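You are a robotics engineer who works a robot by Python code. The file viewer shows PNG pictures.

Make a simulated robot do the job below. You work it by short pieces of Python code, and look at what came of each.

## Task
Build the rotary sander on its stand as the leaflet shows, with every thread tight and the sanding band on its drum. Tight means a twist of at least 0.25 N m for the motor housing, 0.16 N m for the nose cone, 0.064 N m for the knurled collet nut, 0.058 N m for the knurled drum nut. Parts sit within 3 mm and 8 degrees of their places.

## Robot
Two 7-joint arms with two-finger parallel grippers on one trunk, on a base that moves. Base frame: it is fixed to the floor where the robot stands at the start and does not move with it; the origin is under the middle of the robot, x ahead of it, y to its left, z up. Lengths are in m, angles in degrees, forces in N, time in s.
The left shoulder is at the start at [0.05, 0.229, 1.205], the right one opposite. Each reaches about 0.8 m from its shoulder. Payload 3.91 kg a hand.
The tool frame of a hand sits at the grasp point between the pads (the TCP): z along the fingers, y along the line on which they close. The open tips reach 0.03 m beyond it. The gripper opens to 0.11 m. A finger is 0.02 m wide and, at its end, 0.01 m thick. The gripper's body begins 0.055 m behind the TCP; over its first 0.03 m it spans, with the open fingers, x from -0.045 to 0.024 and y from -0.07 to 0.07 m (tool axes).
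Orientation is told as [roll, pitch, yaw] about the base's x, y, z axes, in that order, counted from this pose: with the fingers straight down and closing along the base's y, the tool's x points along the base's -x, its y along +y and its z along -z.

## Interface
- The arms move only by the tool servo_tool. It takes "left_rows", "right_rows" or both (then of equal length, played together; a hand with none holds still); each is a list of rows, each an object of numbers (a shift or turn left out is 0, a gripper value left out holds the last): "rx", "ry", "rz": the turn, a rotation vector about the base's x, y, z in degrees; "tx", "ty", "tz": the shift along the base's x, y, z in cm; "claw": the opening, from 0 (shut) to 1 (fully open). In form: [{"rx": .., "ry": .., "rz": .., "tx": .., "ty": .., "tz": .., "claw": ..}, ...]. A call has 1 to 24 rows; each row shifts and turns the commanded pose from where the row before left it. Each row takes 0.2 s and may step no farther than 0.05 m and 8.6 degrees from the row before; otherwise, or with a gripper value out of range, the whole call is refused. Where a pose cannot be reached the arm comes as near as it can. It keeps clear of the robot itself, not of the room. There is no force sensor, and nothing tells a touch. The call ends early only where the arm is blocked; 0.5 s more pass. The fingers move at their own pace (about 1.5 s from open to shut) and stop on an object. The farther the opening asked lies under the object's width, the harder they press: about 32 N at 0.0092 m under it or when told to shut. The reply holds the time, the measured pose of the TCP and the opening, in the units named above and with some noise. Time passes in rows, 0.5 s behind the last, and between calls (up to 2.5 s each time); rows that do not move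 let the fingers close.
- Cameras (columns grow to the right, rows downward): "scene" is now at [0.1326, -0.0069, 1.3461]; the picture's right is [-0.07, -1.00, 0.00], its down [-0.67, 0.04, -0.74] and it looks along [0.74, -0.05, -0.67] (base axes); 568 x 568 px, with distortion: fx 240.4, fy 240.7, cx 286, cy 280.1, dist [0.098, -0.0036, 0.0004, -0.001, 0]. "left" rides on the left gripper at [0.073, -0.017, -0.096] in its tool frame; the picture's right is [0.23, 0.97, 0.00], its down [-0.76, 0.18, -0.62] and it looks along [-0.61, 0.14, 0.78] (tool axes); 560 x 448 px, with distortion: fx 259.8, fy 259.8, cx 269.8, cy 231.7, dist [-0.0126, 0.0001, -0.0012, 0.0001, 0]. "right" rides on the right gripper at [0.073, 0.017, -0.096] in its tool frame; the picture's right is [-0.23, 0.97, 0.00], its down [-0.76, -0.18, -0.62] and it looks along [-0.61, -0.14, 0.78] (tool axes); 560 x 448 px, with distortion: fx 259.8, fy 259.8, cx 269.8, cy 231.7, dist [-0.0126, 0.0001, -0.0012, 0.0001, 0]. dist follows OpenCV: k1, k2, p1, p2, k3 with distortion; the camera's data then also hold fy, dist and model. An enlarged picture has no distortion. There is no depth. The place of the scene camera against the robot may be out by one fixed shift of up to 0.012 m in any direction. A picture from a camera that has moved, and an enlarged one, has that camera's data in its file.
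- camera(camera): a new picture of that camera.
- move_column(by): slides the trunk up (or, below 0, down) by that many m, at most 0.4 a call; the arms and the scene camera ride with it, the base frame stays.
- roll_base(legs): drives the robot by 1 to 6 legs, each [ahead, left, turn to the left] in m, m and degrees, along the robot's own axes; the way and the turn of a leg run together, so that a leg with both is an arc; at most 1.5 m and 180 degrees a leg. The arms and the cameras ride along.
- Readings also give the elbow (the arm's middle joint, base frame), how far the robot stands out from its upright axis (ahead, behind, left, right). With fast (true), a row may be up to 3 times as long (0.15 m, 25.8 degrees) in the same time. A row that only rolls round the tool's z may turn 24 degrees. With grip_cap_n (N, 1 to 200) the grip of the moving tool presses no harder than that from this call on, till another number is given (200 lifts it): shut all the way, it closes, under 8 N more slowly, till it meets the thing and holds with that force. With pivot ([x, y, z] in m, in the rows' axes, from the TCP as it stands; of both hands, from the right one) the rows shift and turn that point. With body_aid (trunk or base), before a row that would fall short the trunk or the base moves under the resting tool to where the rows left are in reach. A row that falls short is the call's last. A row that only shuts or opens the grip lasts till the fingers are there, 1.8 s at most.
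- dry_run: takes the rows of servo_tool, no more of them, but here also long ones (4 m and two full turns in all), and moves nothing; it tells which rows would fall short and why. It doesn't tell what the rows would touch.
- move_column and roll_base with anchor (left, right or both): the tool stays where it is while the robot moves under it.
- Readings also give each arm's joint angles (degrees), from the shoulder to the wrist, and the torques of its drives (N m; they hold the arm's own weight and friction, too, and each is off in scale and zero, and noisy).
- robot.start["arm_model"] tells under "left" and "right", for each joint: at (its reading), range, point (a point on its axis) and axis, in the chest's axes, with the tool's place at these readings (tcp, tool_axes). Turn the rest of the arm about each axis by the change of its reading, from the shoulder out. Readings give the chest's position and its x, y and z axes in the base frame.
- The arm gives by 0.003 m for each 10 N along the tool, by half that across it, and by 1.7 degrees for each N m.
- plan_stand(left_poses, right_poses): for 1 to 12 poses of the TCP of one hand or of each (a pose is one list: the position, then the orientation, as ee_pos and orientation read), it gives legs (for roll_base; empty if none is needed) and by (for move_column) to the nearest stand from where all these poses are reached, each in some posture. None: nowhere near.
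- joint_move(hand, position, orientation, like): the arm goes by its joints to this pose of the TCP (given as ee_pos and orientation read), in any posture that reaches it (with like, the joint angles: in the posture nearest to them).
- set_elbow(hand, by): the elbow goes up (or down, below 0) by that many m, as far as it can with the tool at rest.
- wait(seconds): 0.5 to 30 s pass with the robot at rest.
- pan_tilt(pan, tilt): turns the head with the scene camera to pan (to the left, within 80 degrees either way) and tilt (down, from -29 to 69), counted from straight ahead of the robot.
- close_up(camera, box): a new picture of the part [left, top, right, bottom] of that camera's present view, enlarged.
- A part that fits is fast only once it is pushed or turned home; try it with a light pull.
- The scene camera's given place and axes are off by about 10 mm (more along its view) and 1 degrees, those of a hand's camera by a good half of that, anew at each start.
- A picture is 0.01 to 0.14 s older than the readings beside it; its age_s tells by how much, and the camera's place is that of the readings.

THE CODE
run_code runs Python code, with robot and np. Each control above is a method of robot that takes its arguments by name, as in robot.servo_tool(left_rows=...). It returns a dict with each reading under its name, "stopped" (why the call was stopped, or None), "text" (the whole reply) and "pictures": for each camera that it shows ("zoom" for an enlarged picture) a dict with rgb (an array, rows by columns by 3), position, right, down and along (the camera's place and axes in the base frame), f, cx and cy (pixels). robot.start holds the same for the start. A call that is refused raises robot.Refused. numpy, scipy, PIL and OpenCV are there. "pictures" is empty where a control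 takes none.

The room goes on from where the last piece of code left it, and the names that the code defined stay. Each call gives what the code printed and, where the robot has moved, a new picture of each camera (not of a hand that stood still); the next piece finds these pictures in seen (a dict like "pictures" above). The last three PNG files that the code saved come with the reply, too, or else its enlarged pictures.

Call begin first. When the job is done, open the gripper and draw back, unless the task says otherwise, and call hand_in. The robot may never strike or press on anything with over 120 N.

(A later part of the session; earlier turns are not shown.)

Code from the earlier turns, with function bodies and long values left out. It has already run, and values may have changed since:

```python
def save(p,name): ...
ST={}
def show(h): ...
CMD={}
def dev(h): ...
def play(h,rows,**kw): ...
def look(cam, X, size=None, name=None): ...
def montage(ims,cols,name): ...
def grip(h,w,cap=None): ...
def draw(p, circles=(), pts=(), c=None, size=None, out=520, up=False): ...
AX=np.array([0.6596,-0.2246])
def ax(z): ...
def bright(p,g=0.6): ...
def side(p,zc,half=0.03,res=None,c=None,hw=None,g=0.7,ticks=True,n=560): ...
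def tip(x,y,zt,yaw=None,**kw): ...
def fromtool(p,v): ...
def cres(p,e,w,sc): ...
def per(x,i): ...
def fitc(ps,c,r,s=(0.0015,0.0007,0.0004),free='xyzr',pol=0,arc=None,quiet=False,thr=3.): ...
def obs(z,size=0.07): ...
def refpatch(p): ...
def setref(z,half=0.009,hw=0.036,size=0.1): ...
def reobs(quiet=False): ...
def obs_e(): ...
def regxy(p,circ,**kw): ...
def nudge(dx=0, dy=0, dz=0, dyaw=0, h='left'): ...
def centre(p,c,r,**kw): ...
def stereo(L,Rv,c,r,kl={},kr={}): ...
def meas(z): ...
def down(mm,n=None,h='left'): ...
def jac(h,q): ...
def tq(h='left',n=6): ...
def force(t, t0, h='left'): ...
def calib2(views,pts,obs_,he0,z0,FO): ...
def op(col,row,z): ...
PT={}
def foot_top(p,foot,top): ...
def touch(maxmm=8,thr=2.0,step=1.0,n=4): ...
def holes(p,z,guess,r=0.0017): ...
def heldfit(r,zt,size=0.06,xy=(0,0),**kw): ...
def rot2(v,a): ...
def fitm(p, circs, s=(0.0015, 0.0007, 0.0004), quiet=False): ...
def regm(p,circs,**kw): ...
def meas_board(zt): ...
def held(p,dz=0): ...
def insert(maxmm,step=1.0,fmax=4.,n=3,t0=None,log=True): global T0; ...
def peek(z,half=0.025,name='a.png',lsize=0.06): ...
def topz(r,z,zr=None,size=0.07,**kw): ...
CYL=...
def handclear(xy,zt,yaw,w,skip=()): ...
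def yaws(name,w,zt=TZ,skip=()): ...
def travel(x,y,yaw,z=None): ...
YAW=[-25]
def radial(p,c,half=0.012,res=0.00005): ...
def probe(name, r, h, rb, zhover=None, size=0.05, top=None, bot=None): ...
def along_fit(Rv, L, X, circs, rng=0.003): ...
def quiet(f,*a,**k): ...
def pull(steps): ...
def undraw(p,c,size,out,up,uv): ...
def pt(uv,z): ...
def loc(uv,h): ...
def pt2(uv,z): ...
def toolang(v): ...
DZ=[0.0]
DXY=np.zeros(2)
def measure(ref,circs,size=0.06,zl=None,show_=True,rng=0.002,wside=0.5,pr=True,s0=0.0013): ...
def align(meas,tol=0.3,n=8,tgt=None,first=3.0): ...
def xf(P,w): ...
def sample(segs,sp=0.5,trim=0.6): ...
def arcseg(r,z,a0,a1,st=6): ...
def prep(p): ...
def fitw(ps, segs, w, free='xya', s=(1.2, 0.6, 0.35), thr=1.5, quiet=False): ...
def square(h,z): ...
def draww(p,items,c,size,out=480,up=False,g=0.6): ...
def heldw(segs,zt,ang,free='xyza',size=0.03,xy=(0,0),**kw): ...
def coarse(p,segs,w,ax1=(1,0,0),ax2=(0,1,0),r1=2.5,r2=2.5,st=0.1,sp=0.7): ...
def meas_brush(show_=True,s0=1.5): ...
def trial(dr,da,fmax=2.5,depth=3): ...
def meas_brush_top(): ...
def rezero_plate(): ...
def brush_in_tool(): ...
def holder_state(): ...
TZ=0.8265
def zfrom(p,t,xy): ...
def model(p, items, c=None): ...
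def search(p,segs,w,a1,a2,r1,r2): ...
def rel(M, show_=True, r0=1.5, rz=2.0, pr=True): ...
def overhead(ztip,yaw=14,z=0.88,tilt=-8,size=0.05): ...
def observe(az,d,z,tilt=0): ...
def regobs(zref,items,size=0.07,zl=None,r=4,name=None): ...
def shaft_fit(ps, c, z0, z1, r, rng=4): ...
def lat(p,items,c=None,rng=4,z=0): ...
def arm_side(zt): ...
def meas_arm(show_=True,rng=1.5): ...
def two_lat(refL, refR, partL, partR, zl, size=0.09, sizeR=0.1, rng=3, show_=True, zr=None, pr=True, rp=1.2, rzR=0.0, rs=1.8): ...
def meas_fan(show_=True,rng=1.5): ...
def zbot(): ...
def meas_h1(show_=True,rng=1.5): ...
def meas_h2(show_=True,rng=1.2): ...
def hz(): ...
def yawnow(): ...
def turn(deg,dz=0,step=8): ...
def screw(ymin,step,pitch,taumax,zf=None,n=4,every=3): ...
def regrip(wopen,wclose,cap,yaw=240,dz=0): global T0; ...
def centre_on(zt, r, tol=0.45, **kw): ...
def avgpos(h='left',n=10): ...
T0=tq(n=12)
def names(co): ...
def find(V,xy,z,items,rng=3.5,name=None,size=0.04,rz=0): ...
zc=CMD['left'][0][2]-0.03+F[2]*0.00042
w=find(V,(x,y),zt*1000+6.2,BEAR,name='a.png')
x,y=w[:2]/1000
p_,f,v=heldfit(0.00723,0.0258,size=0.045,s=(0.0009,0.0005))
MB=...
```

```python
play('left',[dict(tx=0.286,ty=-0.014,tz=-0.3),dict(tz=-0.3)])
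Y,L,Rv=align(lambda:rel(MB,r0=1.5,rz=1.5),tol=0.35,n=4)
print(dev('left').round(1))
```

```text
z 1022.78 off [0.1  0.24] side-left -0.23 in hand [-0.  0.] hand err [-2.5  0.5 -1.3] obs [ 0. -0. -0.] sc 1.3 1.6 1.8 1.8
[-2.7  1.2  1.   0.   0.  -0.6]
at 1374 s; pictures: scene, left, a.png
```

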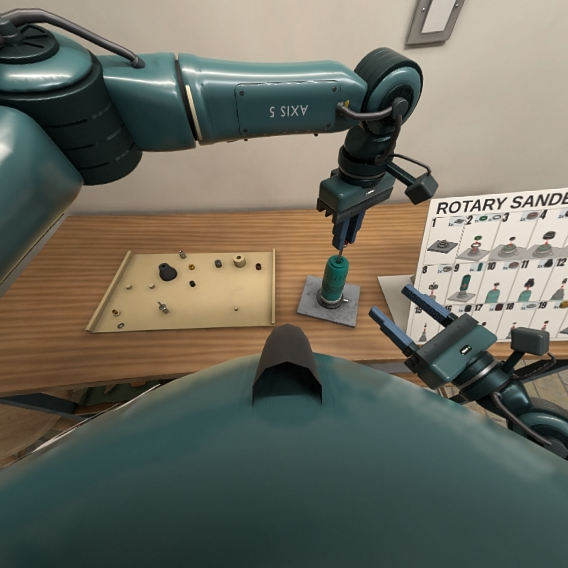

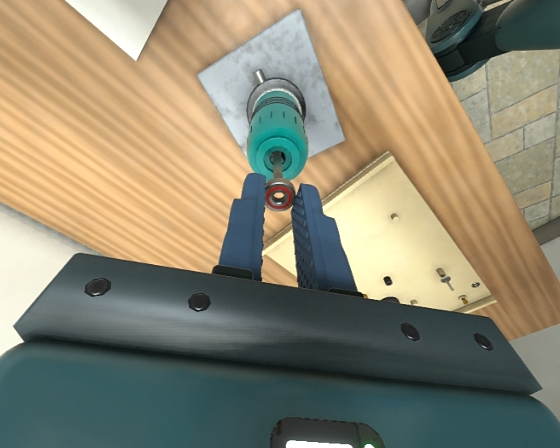

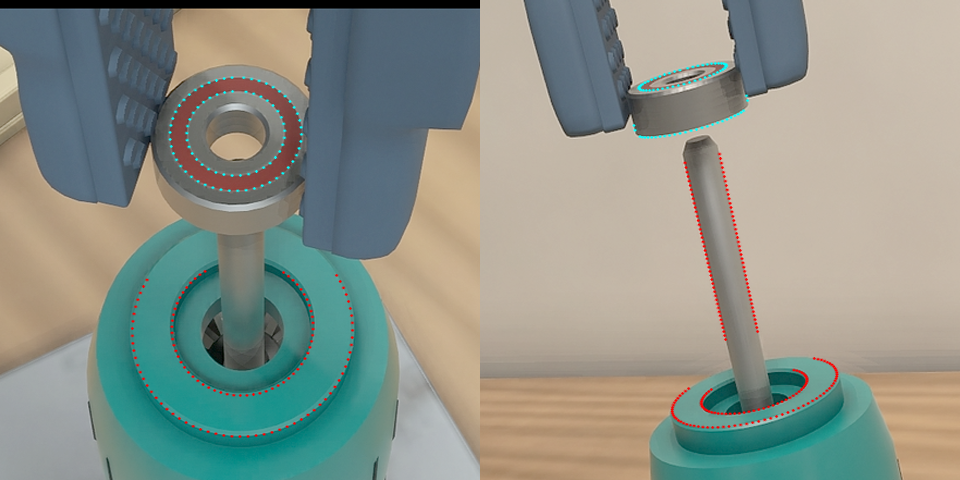

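```python
tot,F=insert(12,1.5,3.0,n=2)
if tot>11.9:
    tot,F=insert(30,3,3.0,n=2,t0=T0)
MB2=dict(MB); MB2.update(refL=[('a',0,15.5,-50,50),('a',-5,16,-50,50),('a',-5,21.6,-60,60)],refR=[('a',0,15.5,-60,60),('s',20,40,2.95)],size=0.06,sizeR=0.1)
peek(0.975,0.02,lsize=0.06)
```

```text
2:(-0.1,0.1,-0.3) 3:(0.1,0.1,0.5) 4:(0.0,0.0,-0.2) 6:(0.1,0.0,0.1) 8:(0.2,0.1,0.1) 9:(0.1,-0.0,0.6) 10:(0.0,0.1,1.0) 12:(0.0,0.2,0.6)
tip z cmd 1008.0 dev [-2.9  0.7  0.9]
3:(0.2,-0.1,-0.1) 6:(0.1,-0.1,-0.1) 9:(-0.1,0.1,0.6) 12:(0.2,0.1,0.6) 15:(0.4,0.1,-0.3) 18:(-0.1,0.2,0.5) 21:(0.3,0.2,0.4) 24:(0.2,-0.1,-0.5) 27:(0.1,-0.2,0.0) 30:(0.2,0.1,0.2)
tip z cmd 978.0 dev [-4.2 -0.3  0.4]
at 1408 s; pictures: scene, left, a.png
```

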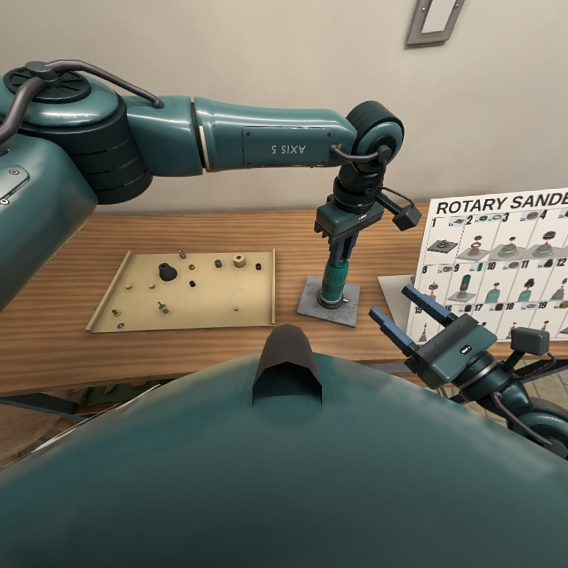

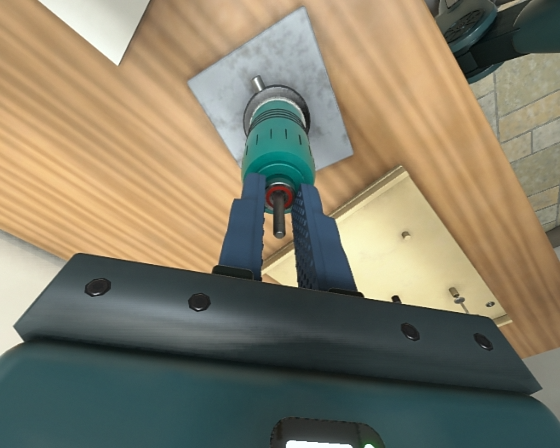

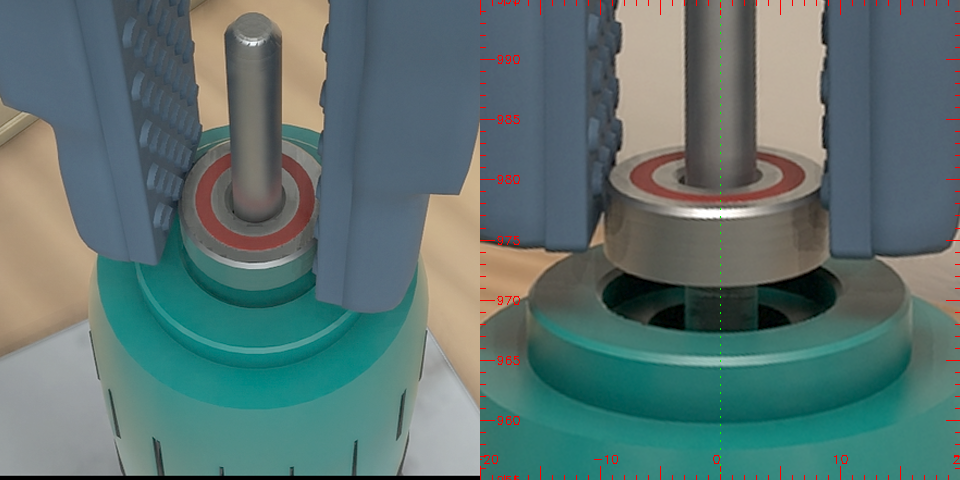

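```python
e=obs_e(); play('left',[dict(tx=float(e[0]*0.025),ty=float(e[1]*0.025))])
tot,F=insert(8,1,3.0,n=3)
peek(0.972,0.02,lsize=0.06)
```

```text
1:(-0.1,-0.1,0.0) 2:(0.1,-0.1,-0.3) 3:(0.1,-0.1,-0.0) 4:(-0.0,-0.2,0.2) 5:(0.1,-0.1,-0.0) 6:(-0.1,0.1,0.8) 7:(-0.1,0.1,2.6) 8:(0.2,0.1,4.2)
tip z cmd 970.0 dev [-2.4  1.5  2.4]
at 1423 s; pictures: scene, left, a.png
```

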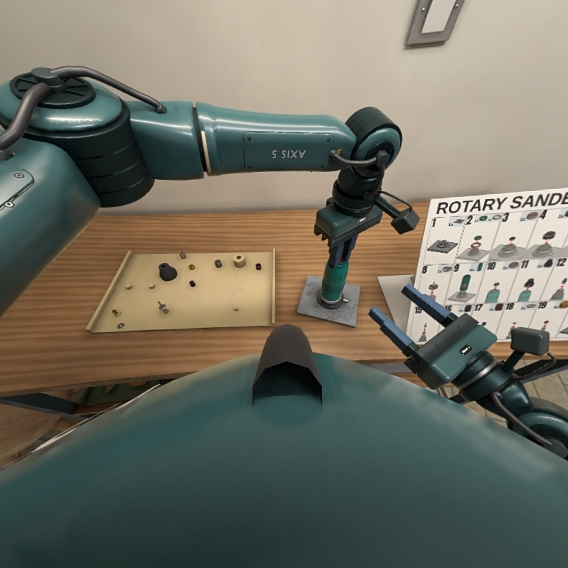

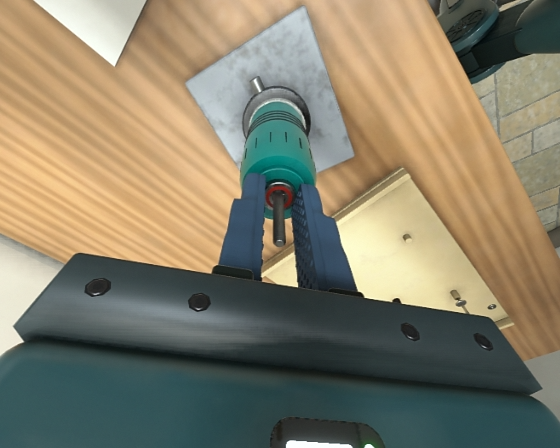

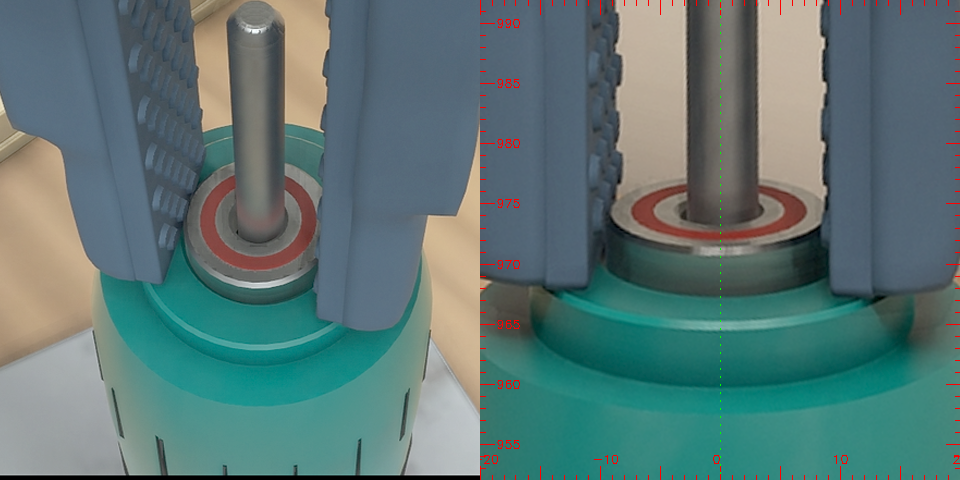

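```python
down(-1.5,1); grip('left',0.026); down(-9,2); 
Rv=obs(0.972,0.056); s1=side(Rv,0.972,0.02,n=480)
grip('left',0.0095,cap=200); print(ST['left_gripper_width'])
tot,F=insert(10,1,7.5,n=2)
Rv=obs(0.972,0.056); s2=side(Rv,0.972,0.02,n=480)
down(-8,2); grip('left',0.03)
Rv=obs(0.972,0.056); s3=side(Rv,0.972,0.02,n=480)
montage([s1,s2,s3],3,'a.png')
```

```text
0.0097
1:(0.1,0.1,-0.0) 2:(0.1,0.1,-0.3) 3:(0.1,0.1,-0.2) 4:(-0.0,0.1,-0.1) 5:(-0.0,-0.2,-0.3) 6:(0.2,-0.5,1.4) 7:(0.5,-0.1,2.6) 8:(0.3,2.0,6.4) 9:(0.1,2.2,6.8) 10:(-0.0,2.4,8.3)
tip z cmd 970.5 dev [-2.1  0.7  5.4]
at 1440 s; pictures: scene, left, a.png
```

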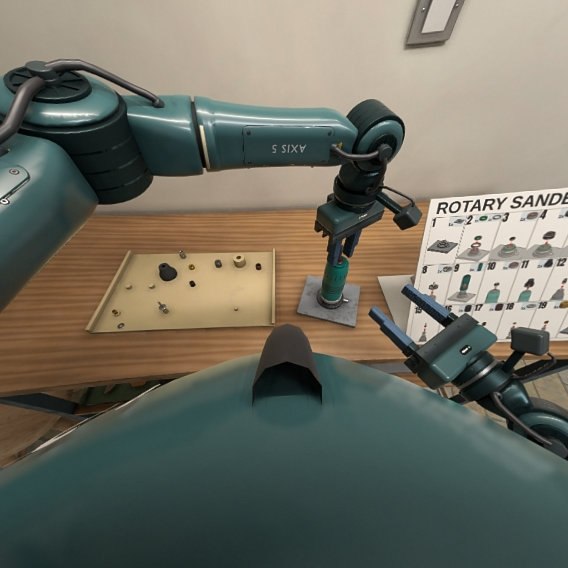

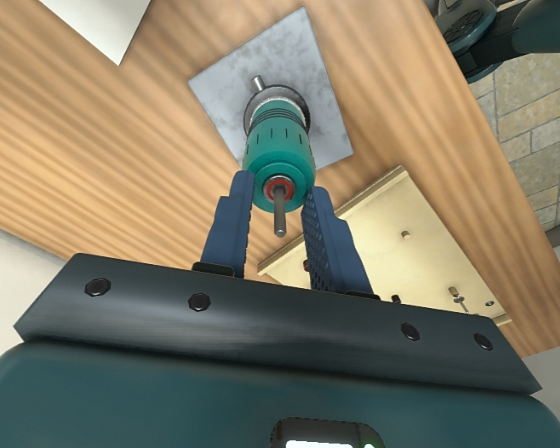

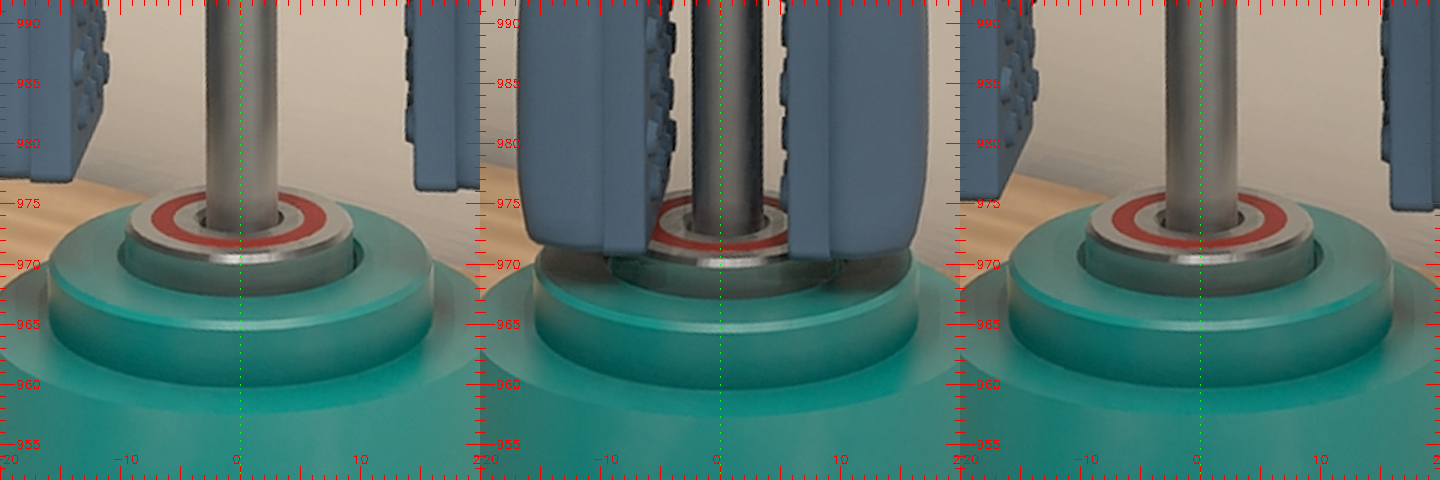

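```python
CYL.pop('bearA'); CMD['left'][0][:2]+=[-0.0025,0.0006]; DXY[:]=0; DZ[0]=0.001
play('left',[dict(tz=2.3)]*3); grip('left',0.062)
yaws('cone',0.060,zt=0.832)
x,y=PT['cone'][:2]; travel(x,y,26); tip(x,y,0.89); show('left'); print(dev('left').round(1))
V=look('left',np.r_[x,y,0.845],size=0.1); save(draw(bright(V),c=np.r_[x,y,0.845],size=0.08,up=True,out=640),'a.png')
```

```text
cone -30:25dnut -15:15dnut 0:9dnut 15:9peg2 30:2peg2 45:3peg2 60:2peg2 75:10peg2 90:20peg2 105:28peg2 120:28drum 135:25drum 150:25dnut 165:15dnut 180:9dnut 195:9peg2 210:2peg2 225:3peg2 240:2peg2 255:10peg2 270:20peg2
left [0.8022, 0.1798, 0.921] [0.0, -0.2, 25.4] w 0.0618 q [85.4, 49.1, -100.3, 80.4, -90.7, 75.7, -115.0] t 1445.7
[ 0.4 -0.1  1.   0.1 -0.2 -0.6]
at 1446 s; pictures: scene, left, a.png
```

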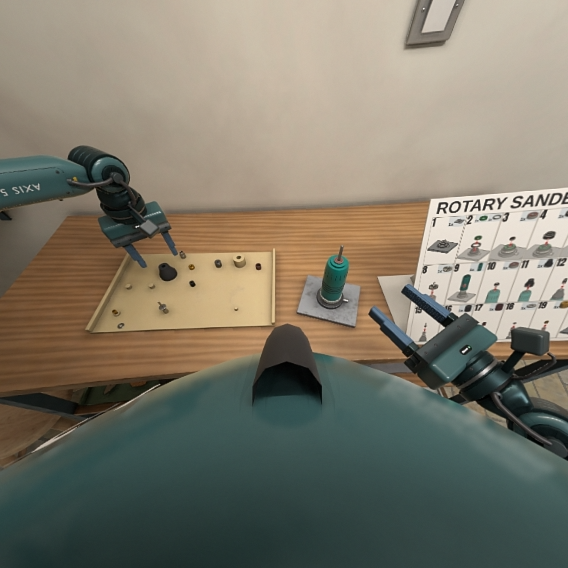

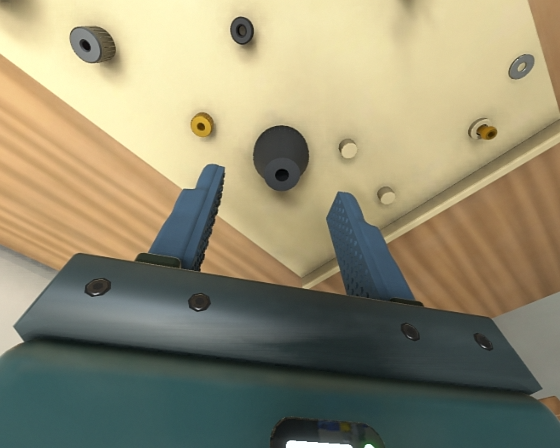

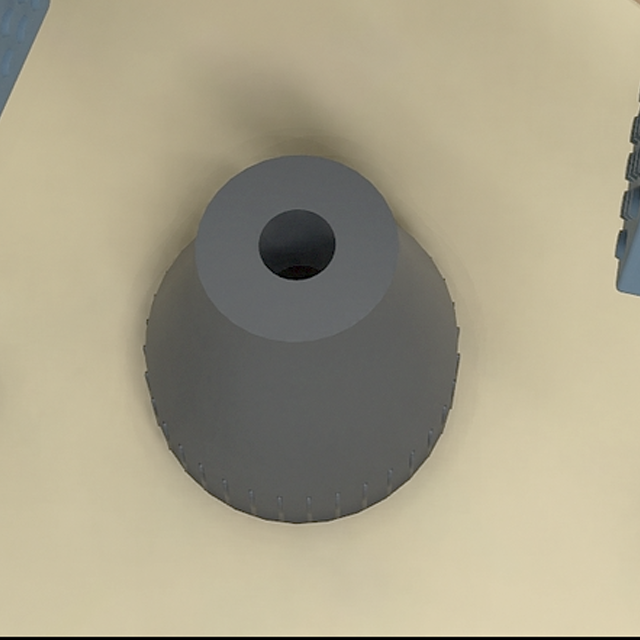

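```python
w=find(V,(x,y),865.5,[('a',0,11.6,-180,180),('a',0,4.4,-180,180)],rng=3,name='b.png',size=0.06)
x,y=w[:2]/1000; PT['cone'][:2]=x,y
travel(x,y,112,z=0.89); tip(x,y,TZ+0.004); F=touch(thr=1.5); zc=CMD['left'][0][2]-0.03+F[2]*0.00042
V=look('left',np.r_[x,y,TZ+0.02],size=0.08); zt=fromtool(V,[0,0,0.03])[2]; print(zc,zt)
b=fitc(V,np.r_[x,y,zt],0.020,free='xyr',s=(0.002,0.001,0.0005),arc=(-70,70))
a=fitc(V,np.r_[x,y,zt+0.039],0.0116,free='xyr',s=(0.002,0.001,0.0005))
save(draw(bright(V),[a,b],c=np.r_[x,y,TZ+0.02],size=0.07,up=True,out=640),'a.png')
```

```text
found [800.41 181.66 865.5 ] sc 1.50
touch after 5.0 F [0.  0.3 2.6] tip z cmd 825.5
0.8265887964705343 0.8255000186615318
circle [801.79 183.04 825.5   20.28] n 35 inl 32 mad 0.017
circle [803.03 181.36 864.5   11.36] n 70 inl 68 mad 0.018
at 1460 s; pictures: scene, left, b.png, a.png
```

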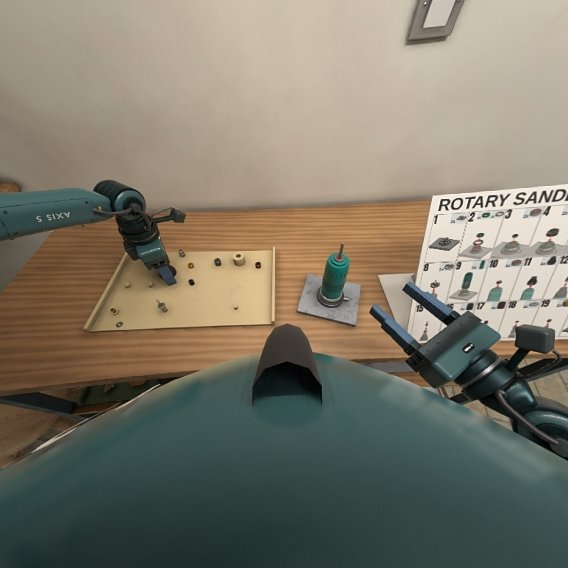

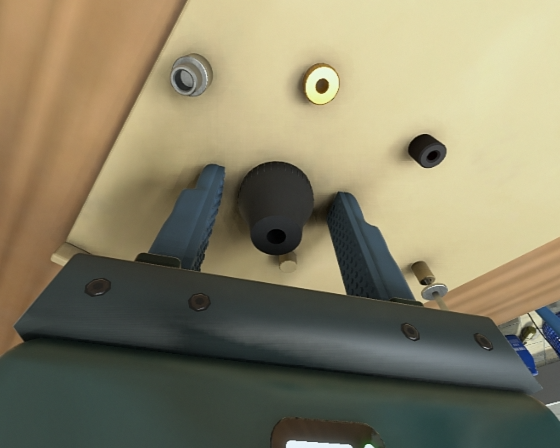

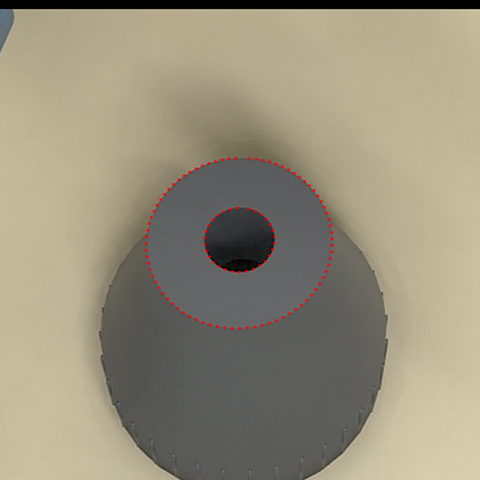

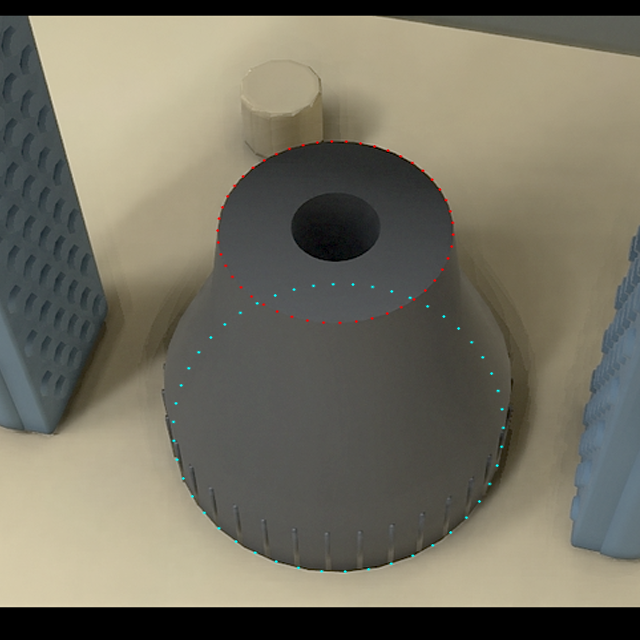

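```python
t_=zfrom(V,a,b[:2]); HC=t_[2]-zt; print('height',HC)
x,y=b[:2]; tip(x,y,zc+0.0015); T0=tq(n=6); print(grip('left',0.030,cap=12)); print(force(tq(),T0).round(1))
pull([2,3,5,10,15])
p_,f,v=heldfit(t_[3],0.0315-HC,size=0.07,s=(0.0015,0.0008,0.0005))
h_=fitc(p_,f[:3],0.0044,free='xyr',s=(0.0008,0.0005))
save(draw(bright(p_),[f,h_],c=f[:3]-[0,0,0.015],size=0.06,up=True),'a.png')
```

```text
top [801.79 183.05 861.98] r 11.69 miss [0. 0.]
height 0.03647800301536486
0.0404
[-0.1  0.   0.4]
+2:(-0.2,0.2,0.8) +3:(-0.1,0.1,0.5) +5:(-0.1,0.2,0.6) +10:(-0.1,0.2,0.5) +15:(-0.2,0.1,0.4) [-0.5 -1.3  1.1]
circle [802.01 183.09 898.38  11.69] n 71 inl 66 mad 0.015
in tool [ 0.04 -0.23 -5.29] w 0.0402
circle [801.99 183.13 898.38   4.44] n 90 inl 90 mad 0.007
at 1487 s; pictures: scene, left, a.png
```

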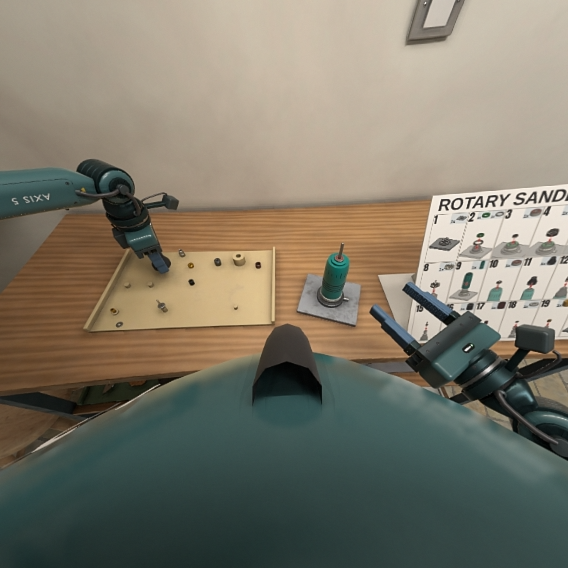

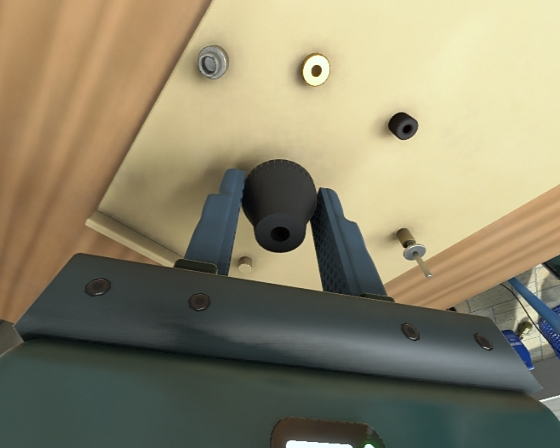

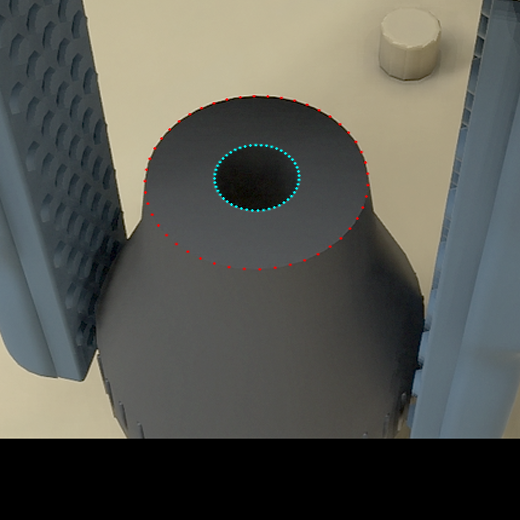

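```python
CYL.pop('cone'); HELD=v.copy()
travel(AX[0],AX[1],206); tip(AX[0],AX[1],1.019); show('left'); print(dev('left').round(1))
HT=[('a',0,15.5,-110,110),('s',10,35,2.95),('a',-5,21.6,-100,100),('a',3,7.23,-130,130)]
Rv=regobs(971,HT,size=0.09,zl=985,r=3,name='b.png')
peek(1.0,0.04,lsize=0.1)
```

```text
left [0.659, -0.2257, 1.0515] [-0.1, 0.0, -154.4] w 0.0402 q [103.3, -5.6, -99.5, 72.5, -74.0, 84.0, 109.7] t 1493.3
[-0.6 -1.1  2.5  0.1  0.  -0.4]
observer shift [ 0.03 -0.04  0.05] sc 1.31
at 1493 s; pictures: scene, left, b.png, a.png
```

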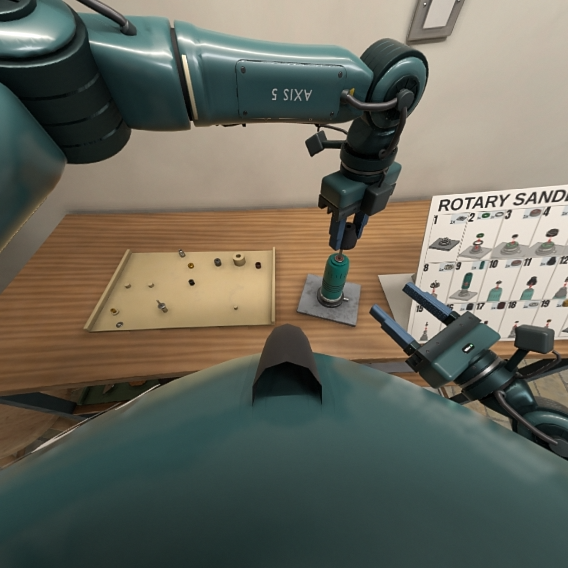

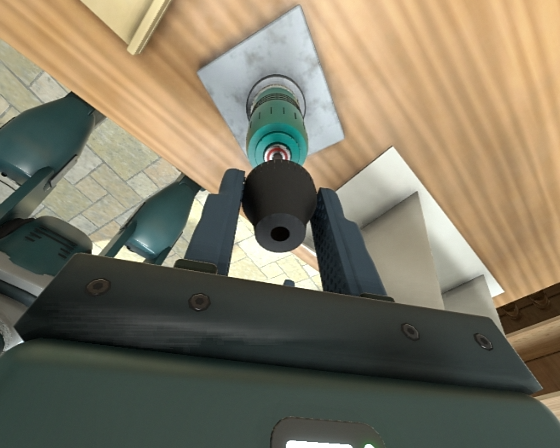

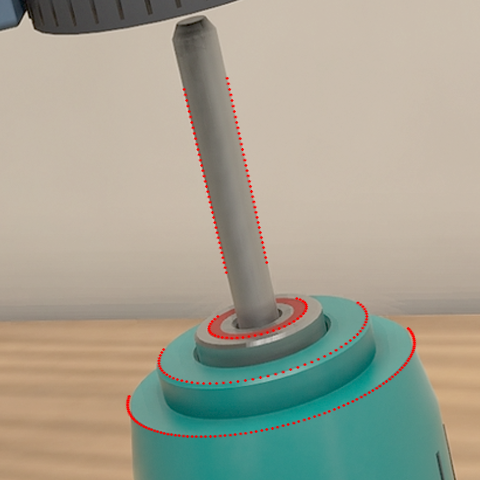

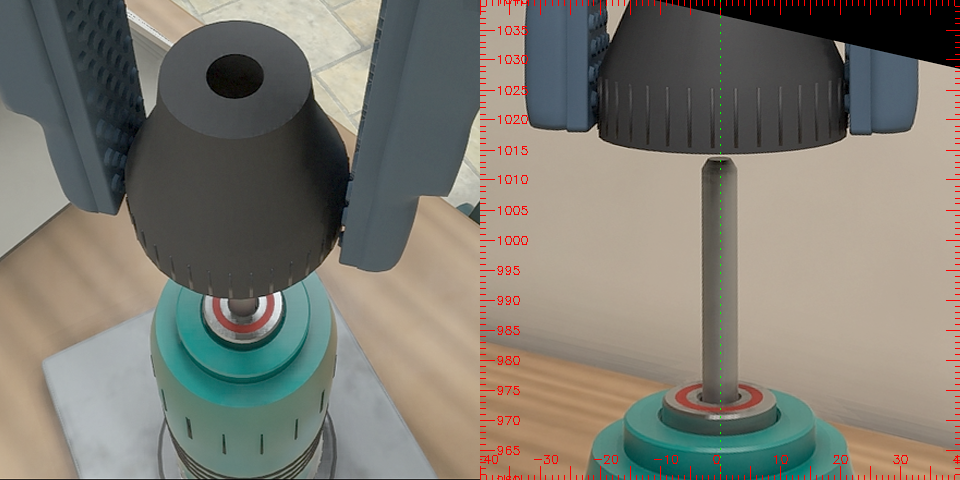

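```python
MC=dict(zref=971,refL=[('a',0,15.5,-80,80),('a',-5,21.6,-90,90)],refR=[('a',0,15.5,-80,80),('a',-5,21.6,-90,90)],
        partL=[('a',0,11.69,-180,180),('a',0,4.44,-180,180)],partR=[('a',-36.5,20.3,-70,70),('s',-35,-28,20.5)],size=0.115,sizeR=0.12,dzv=-36.5,dlook=18)
DXY[:]=[-0.0006,-0.001]; DZ[0]=0.0
Y,L,Rv=rel(MC,r0=2,rz=2.5)
```

```text
z 1054.54 off [-1.53 -1.68] side-left +0.18 in hand [0.1 0.1] hand err [-1.6 -1.9  0.3] obs [-0.1  0.1  0.1] sc 1.0 1.1 2.0 2.2
at 1493 s; pictures: a.png
```

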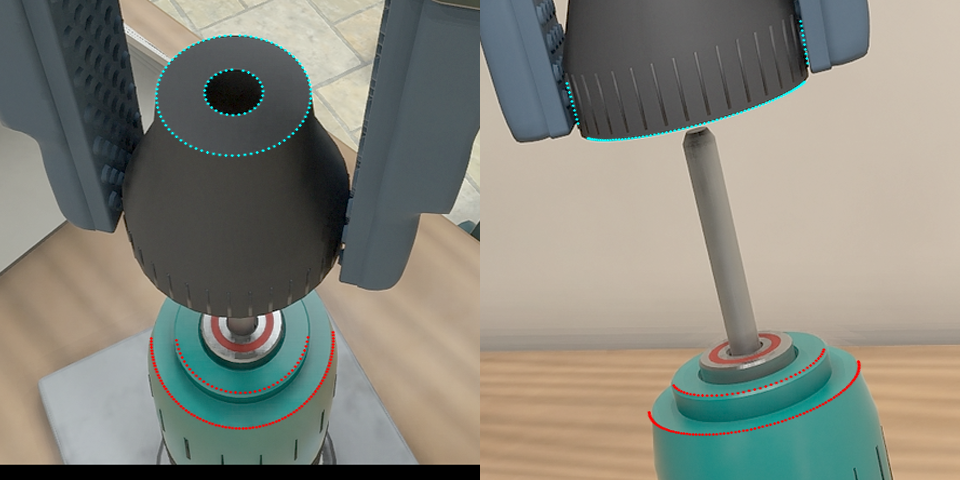

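```python
play('left',[dict(tx=0.125,ty=0.14)])
tot,F=insert(24,2,3.0,n=2)
MC.update(refL=[('a',-5,21.6,-70,70)],size=0.1,sizeR=0.1)
Y,L,Rv=rel(MC,r0=1.2,rz=1.5)
```

```text
2:(0.4,-0.1,-0.4) 4:(-0.0,0.2,0.5) 6:(0.0,0.0,0.3) 8:(0.0,0.1,0.5) 10:(0.1,0.2,0.0) 12:(0.1,0.3,-0.1) 14:(0.2,0.1,0.8) 16:(0.3,0.2,0.2) 18:(0.2,-0.1,-0.2) 20:(0.2,-0.0,-0.2) 22:(0.1,-0.0,0.7) 24:(0.0,-0.1,-0.1)
tip z cmd 995.0 dev [-0.7 -0.2  1.9]
z 1029.41 off [0.51 0.65] side-left +0.17 in hand [0. 0.] hand err [-0.8 -0.9 -0.9] obs [-0.   0.   0.1] sc 1.4 1.1 2.0 2.1
at 1524 s; pictures: scene, left, a.png
```

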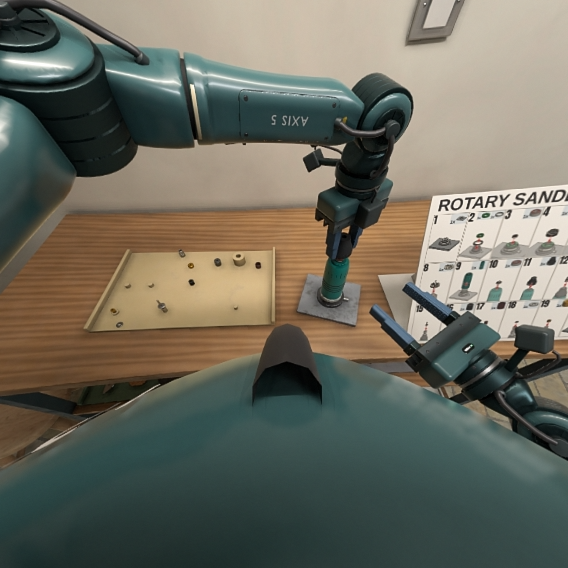

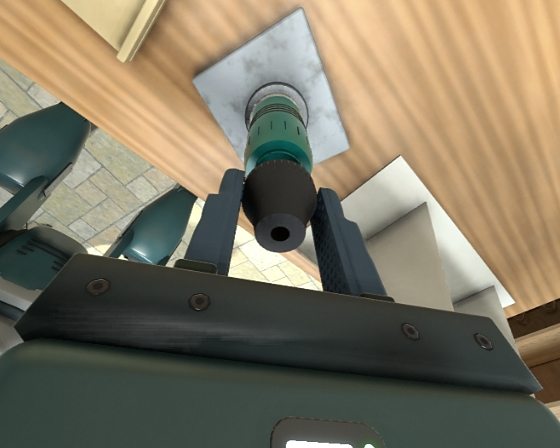

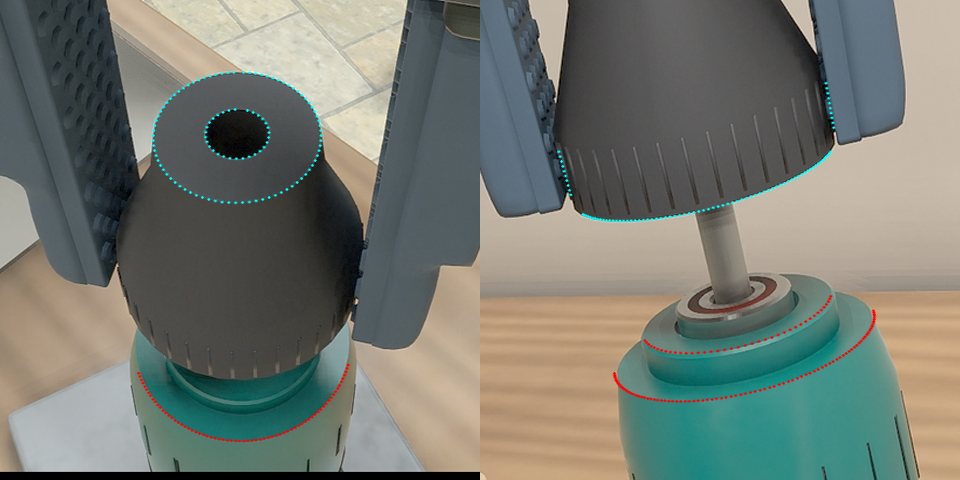

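```python
play('left',[dict(tx=-0.04,ty=-0.05)])
tot,F=insert(18,2,3.0,n=2)
L,Rv=peek(0.99,0.035,lsize=0.07)
```

```text
2:(-0.1,-0.1,-0.0) 4:(-0.0,-0.3,-0.5) 6:(0.1,-0.1,-1.0) 8:(-0.1,0.2,0.7) 10:(-0.0,-0.1,0.6) 12:(0.1,-0.0,0.4) 14:(-0.0,-0.1,0.1) 16:(-0.4,0.1,0.6) 18:(0.0,0.2,0.0)
tip z cmd 977.0 dev [-1.1 -0.3  0.5]
at 1547 s; pictures: scene, left, a.png
```

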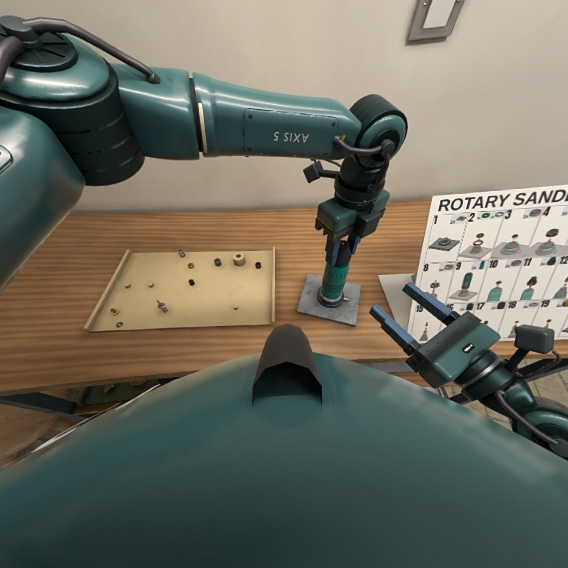

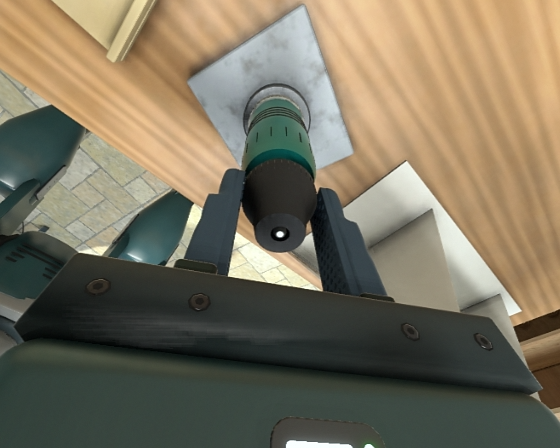

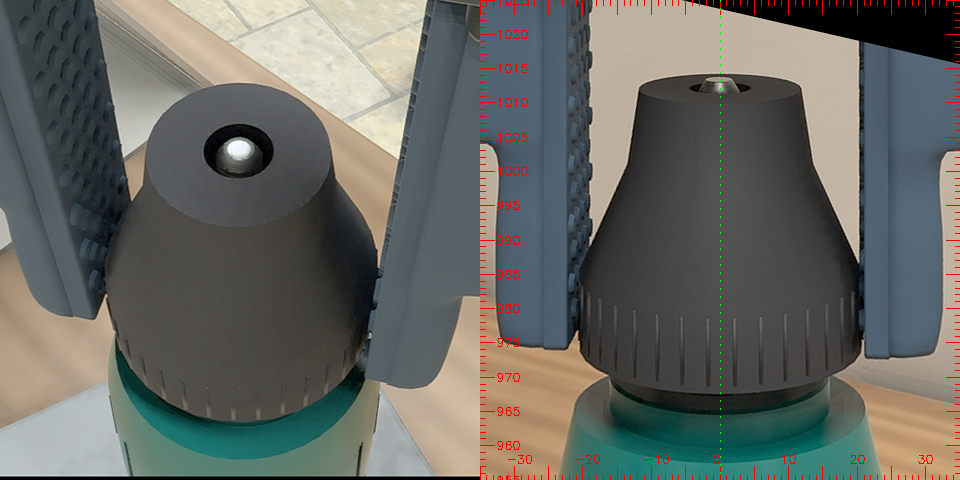

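```python
Rv=obs(1.012,0.05); s1=side(Rv,1.012,0.014,n=560)
L=look('left',ax(1.012),size=0.04)
X=held(L); hh=fitc(L,X,0.00444,free='xy',s=(0.0006,0.0004)); tp=fitc(L,X+[0,0,0.0015],0.0015,free='xyr',s=(0.0012,0.0006,0.0003),pol=-1)
print((tp[:2]-hh[:2])*1000)
montage([s1,draw(bright(L),[hh,tp],c=X,size=0.028,out=560,up=True)],2,'a.png')
Y,L,Rv=rel(MC,r0=1.2,rz=1.5,show_=False)
```

```text
circle [ 660.39 -223.53 1012.29    4.44] n 90 inl 90 mad 0.008
circle [ 660.85 -222.99 1013.79    1.66] n 90 inl 58 mad 0.072
[0.457  0.5348]
z 1011.54 off [-0.45 -0.7 ] side-left +0.43 in hand [0.1 0. ] hand err [-1.4 -1.6 -0.7] obs [-0.2  0.3  0.1] sc 1.4 1.2 1.9 1.7
at 1547 s; pictures: a.png
```

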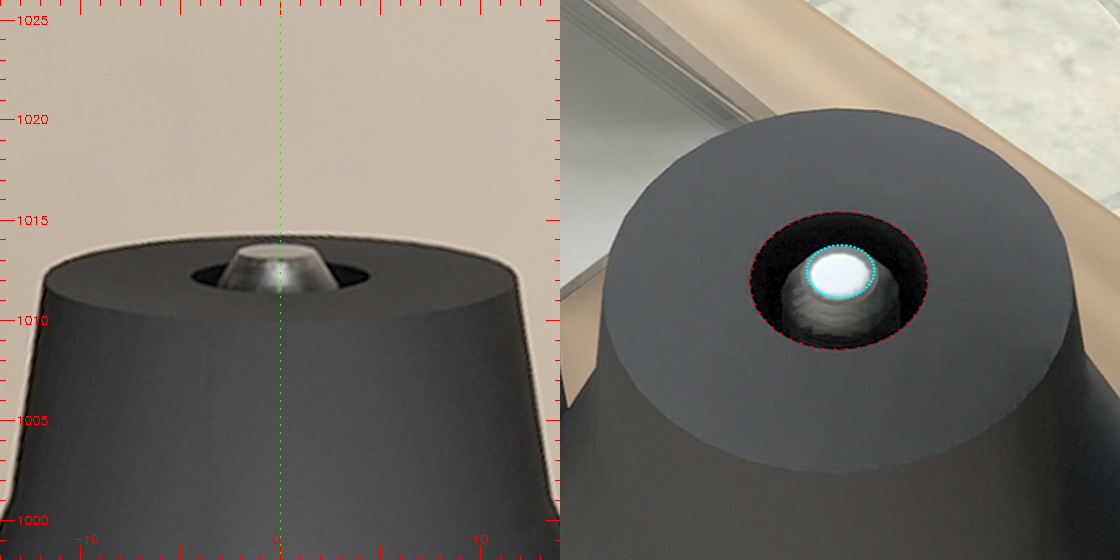

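```python
play('left',[dict(tx=0.045,ty=0.05)])
turn(34,step=12)
tot,F=insert(11,1,3.5,n=3)
def cz():
    Rv=obs(0.985,0.08); W=np.r_[AX*1000,CZ[0],0]
    w,sc=search(Rv,model(Rv,[('a',0,11.69,-180,180),('a',-36.5,20.3,-30,30)]),W,obs_e(),(0,0,1),1.5,CZ[1]); CZ[0]=w[2]; CZ[1]=1.5; return Rv,w[2],(w[:3]-W[:3])@obs_e(),sc
CZ=[1012-tot+2,3]
Rv,z,l,sc=cz(); print(z,l,sc)
L,Rv=peek(0.99,0.035,lsize=0.07)
```

```text
1:(0.1,-0.0,-0.2) 2:(0.1,0.0,-0.2) 3:(0.2,0.2,0.1) 4:(-0.1,0.2,0.6) 5:(0.3,0.6,0.8) 6:(2.0,-0.5,2.8) 7:(0.6,0.3,5.4)
tip z cmd 970.0 dev [-0.7 -1.1  3.1]
1006.3249999999999 0.15000000000001157 0.9331538
at 1573 s; pictures: scene, left, a.png
```

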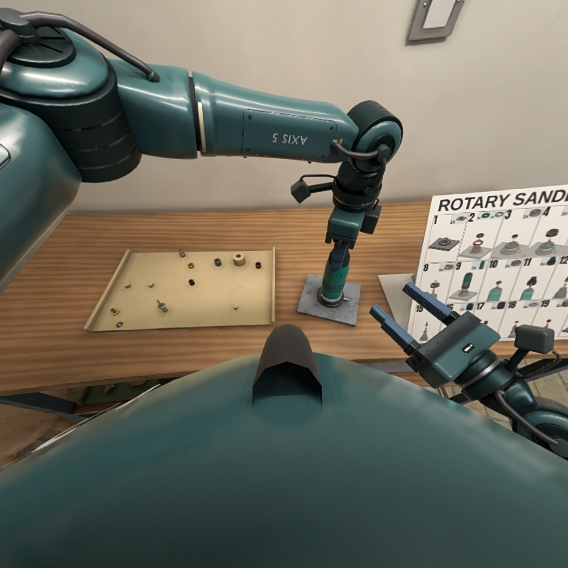

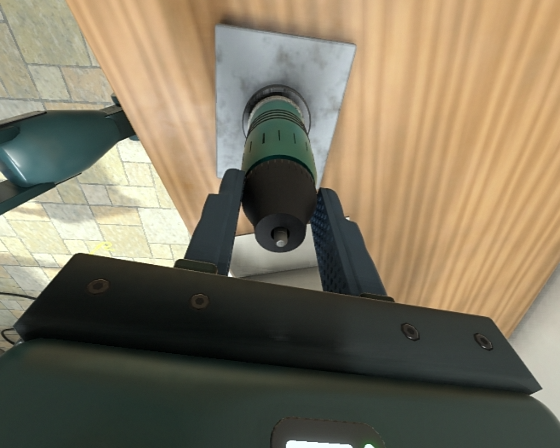

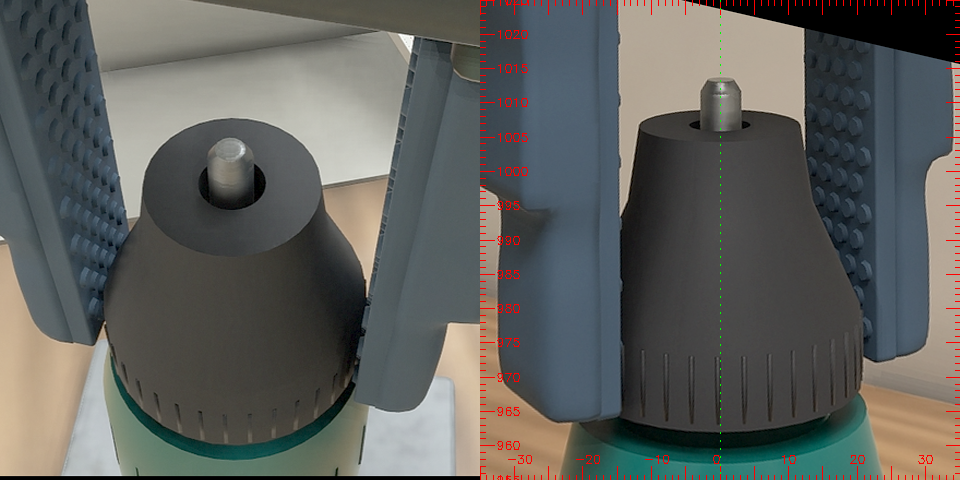

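```python
def screw2(ymin,step,pitch,taumax,zf=None,n=2,every=3,fz=None):
    i=0; out=[]
    while YAW[0]-step>=ymin:
        turn(-step,-pitch*step/360,step=12); t1=np.array(ST['left_joint torques']); t=(tq(n=n)*n+t1)/(n+1); tau=t[6]-T0[6]; F=force(t,T0); i+=1
        out.append('%.2f'%tau)
        if i%every==0 or abs(tau)>taumax:
            print('yaw',YAW[0],('z %.2f'%zf()[1]) if zf else '','tau7',' '.join(out),'F',F.round(1)); out=[]
        if abs(tau)>taumax: return True
        if np.hypot(*F[:2])>3.0:
            d=F[:2]/np.hypot(*F[:2])*0.04; play('left',[dict(tx=float(d[0]),ty=float(d[1]))])
    return False
print(screw2(-60,20,2.0,0.22,cz))
L,Rv=peek(0.99,0.035,lsize=0.07)
```

```text
yaw 180 z 1006.38 tau7 -0.01 -0.01 -0.02 F [0.1 0.7 4.4]
yaw 120 z 1007.88 tau7 -0.03 -0.05 -0.01 F [0.5 0.8 4.3]
yaw 60 z 1008.53 tau7 -0.05 -0.03 -0.06 F [0.5 0.7 4.1]
yaw 0 z 1008.95 tau7 0.01 0.06 -0.02 F [0.9 1.1 6.6]
yaw -60 z 1009.10 tau7 -0.00 -0.02 -0.02 F [1.1 0.9 6.2]
False
at 1603 s; pictures: scene, left, a.png
```

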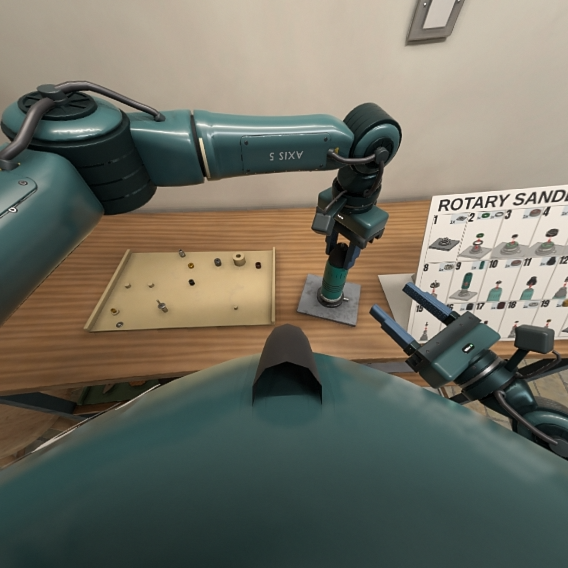

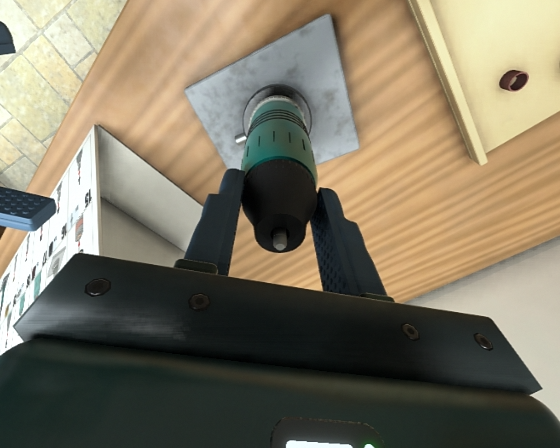

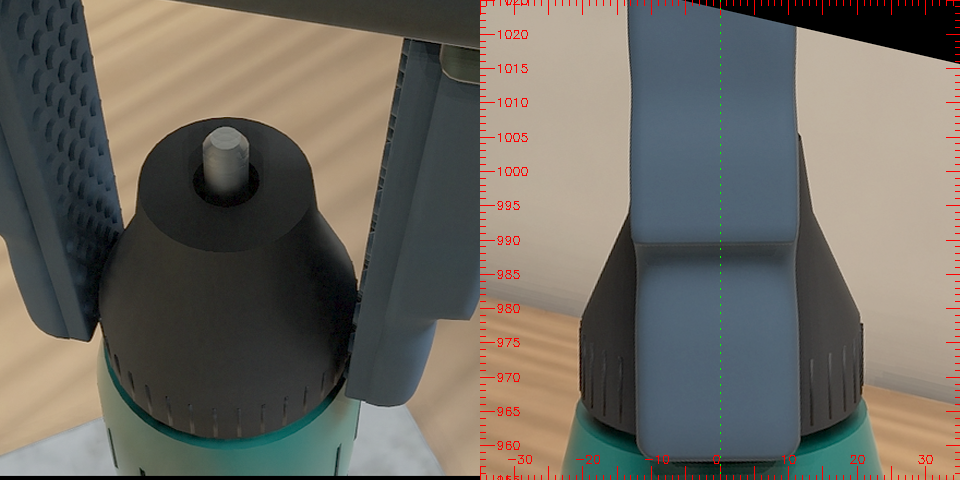

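```python
pull([2,1,1,1]); down(2,1)
grip('left',0.052); turn(206-YAW[0],step=20)
CZ[:]=[1005,1.5]; Rv,z,l,sc=cz(); print(z,l,sc); save(side(Rv,0.985,0.03),'a.png')
turn(34,step=20); T0=tq(n=10); print(grip('left',0.030,cap=12)); down(1.5,1); print(force(tq(),T0).round(1))
```

```text
+2:(1.1,0.2,2.4) +1:(0.7,0.0,-0.0) +1:(-0.0,0.5,-3.4) +1:(-0.5,0.6,-6.1) [ 0.2 -2.1 -4. ]
1004.75 0.0 0.97660947
0.0401
[0.4 0.2 4.2]
at 1626 s; pictures: scene, left, a.png
```

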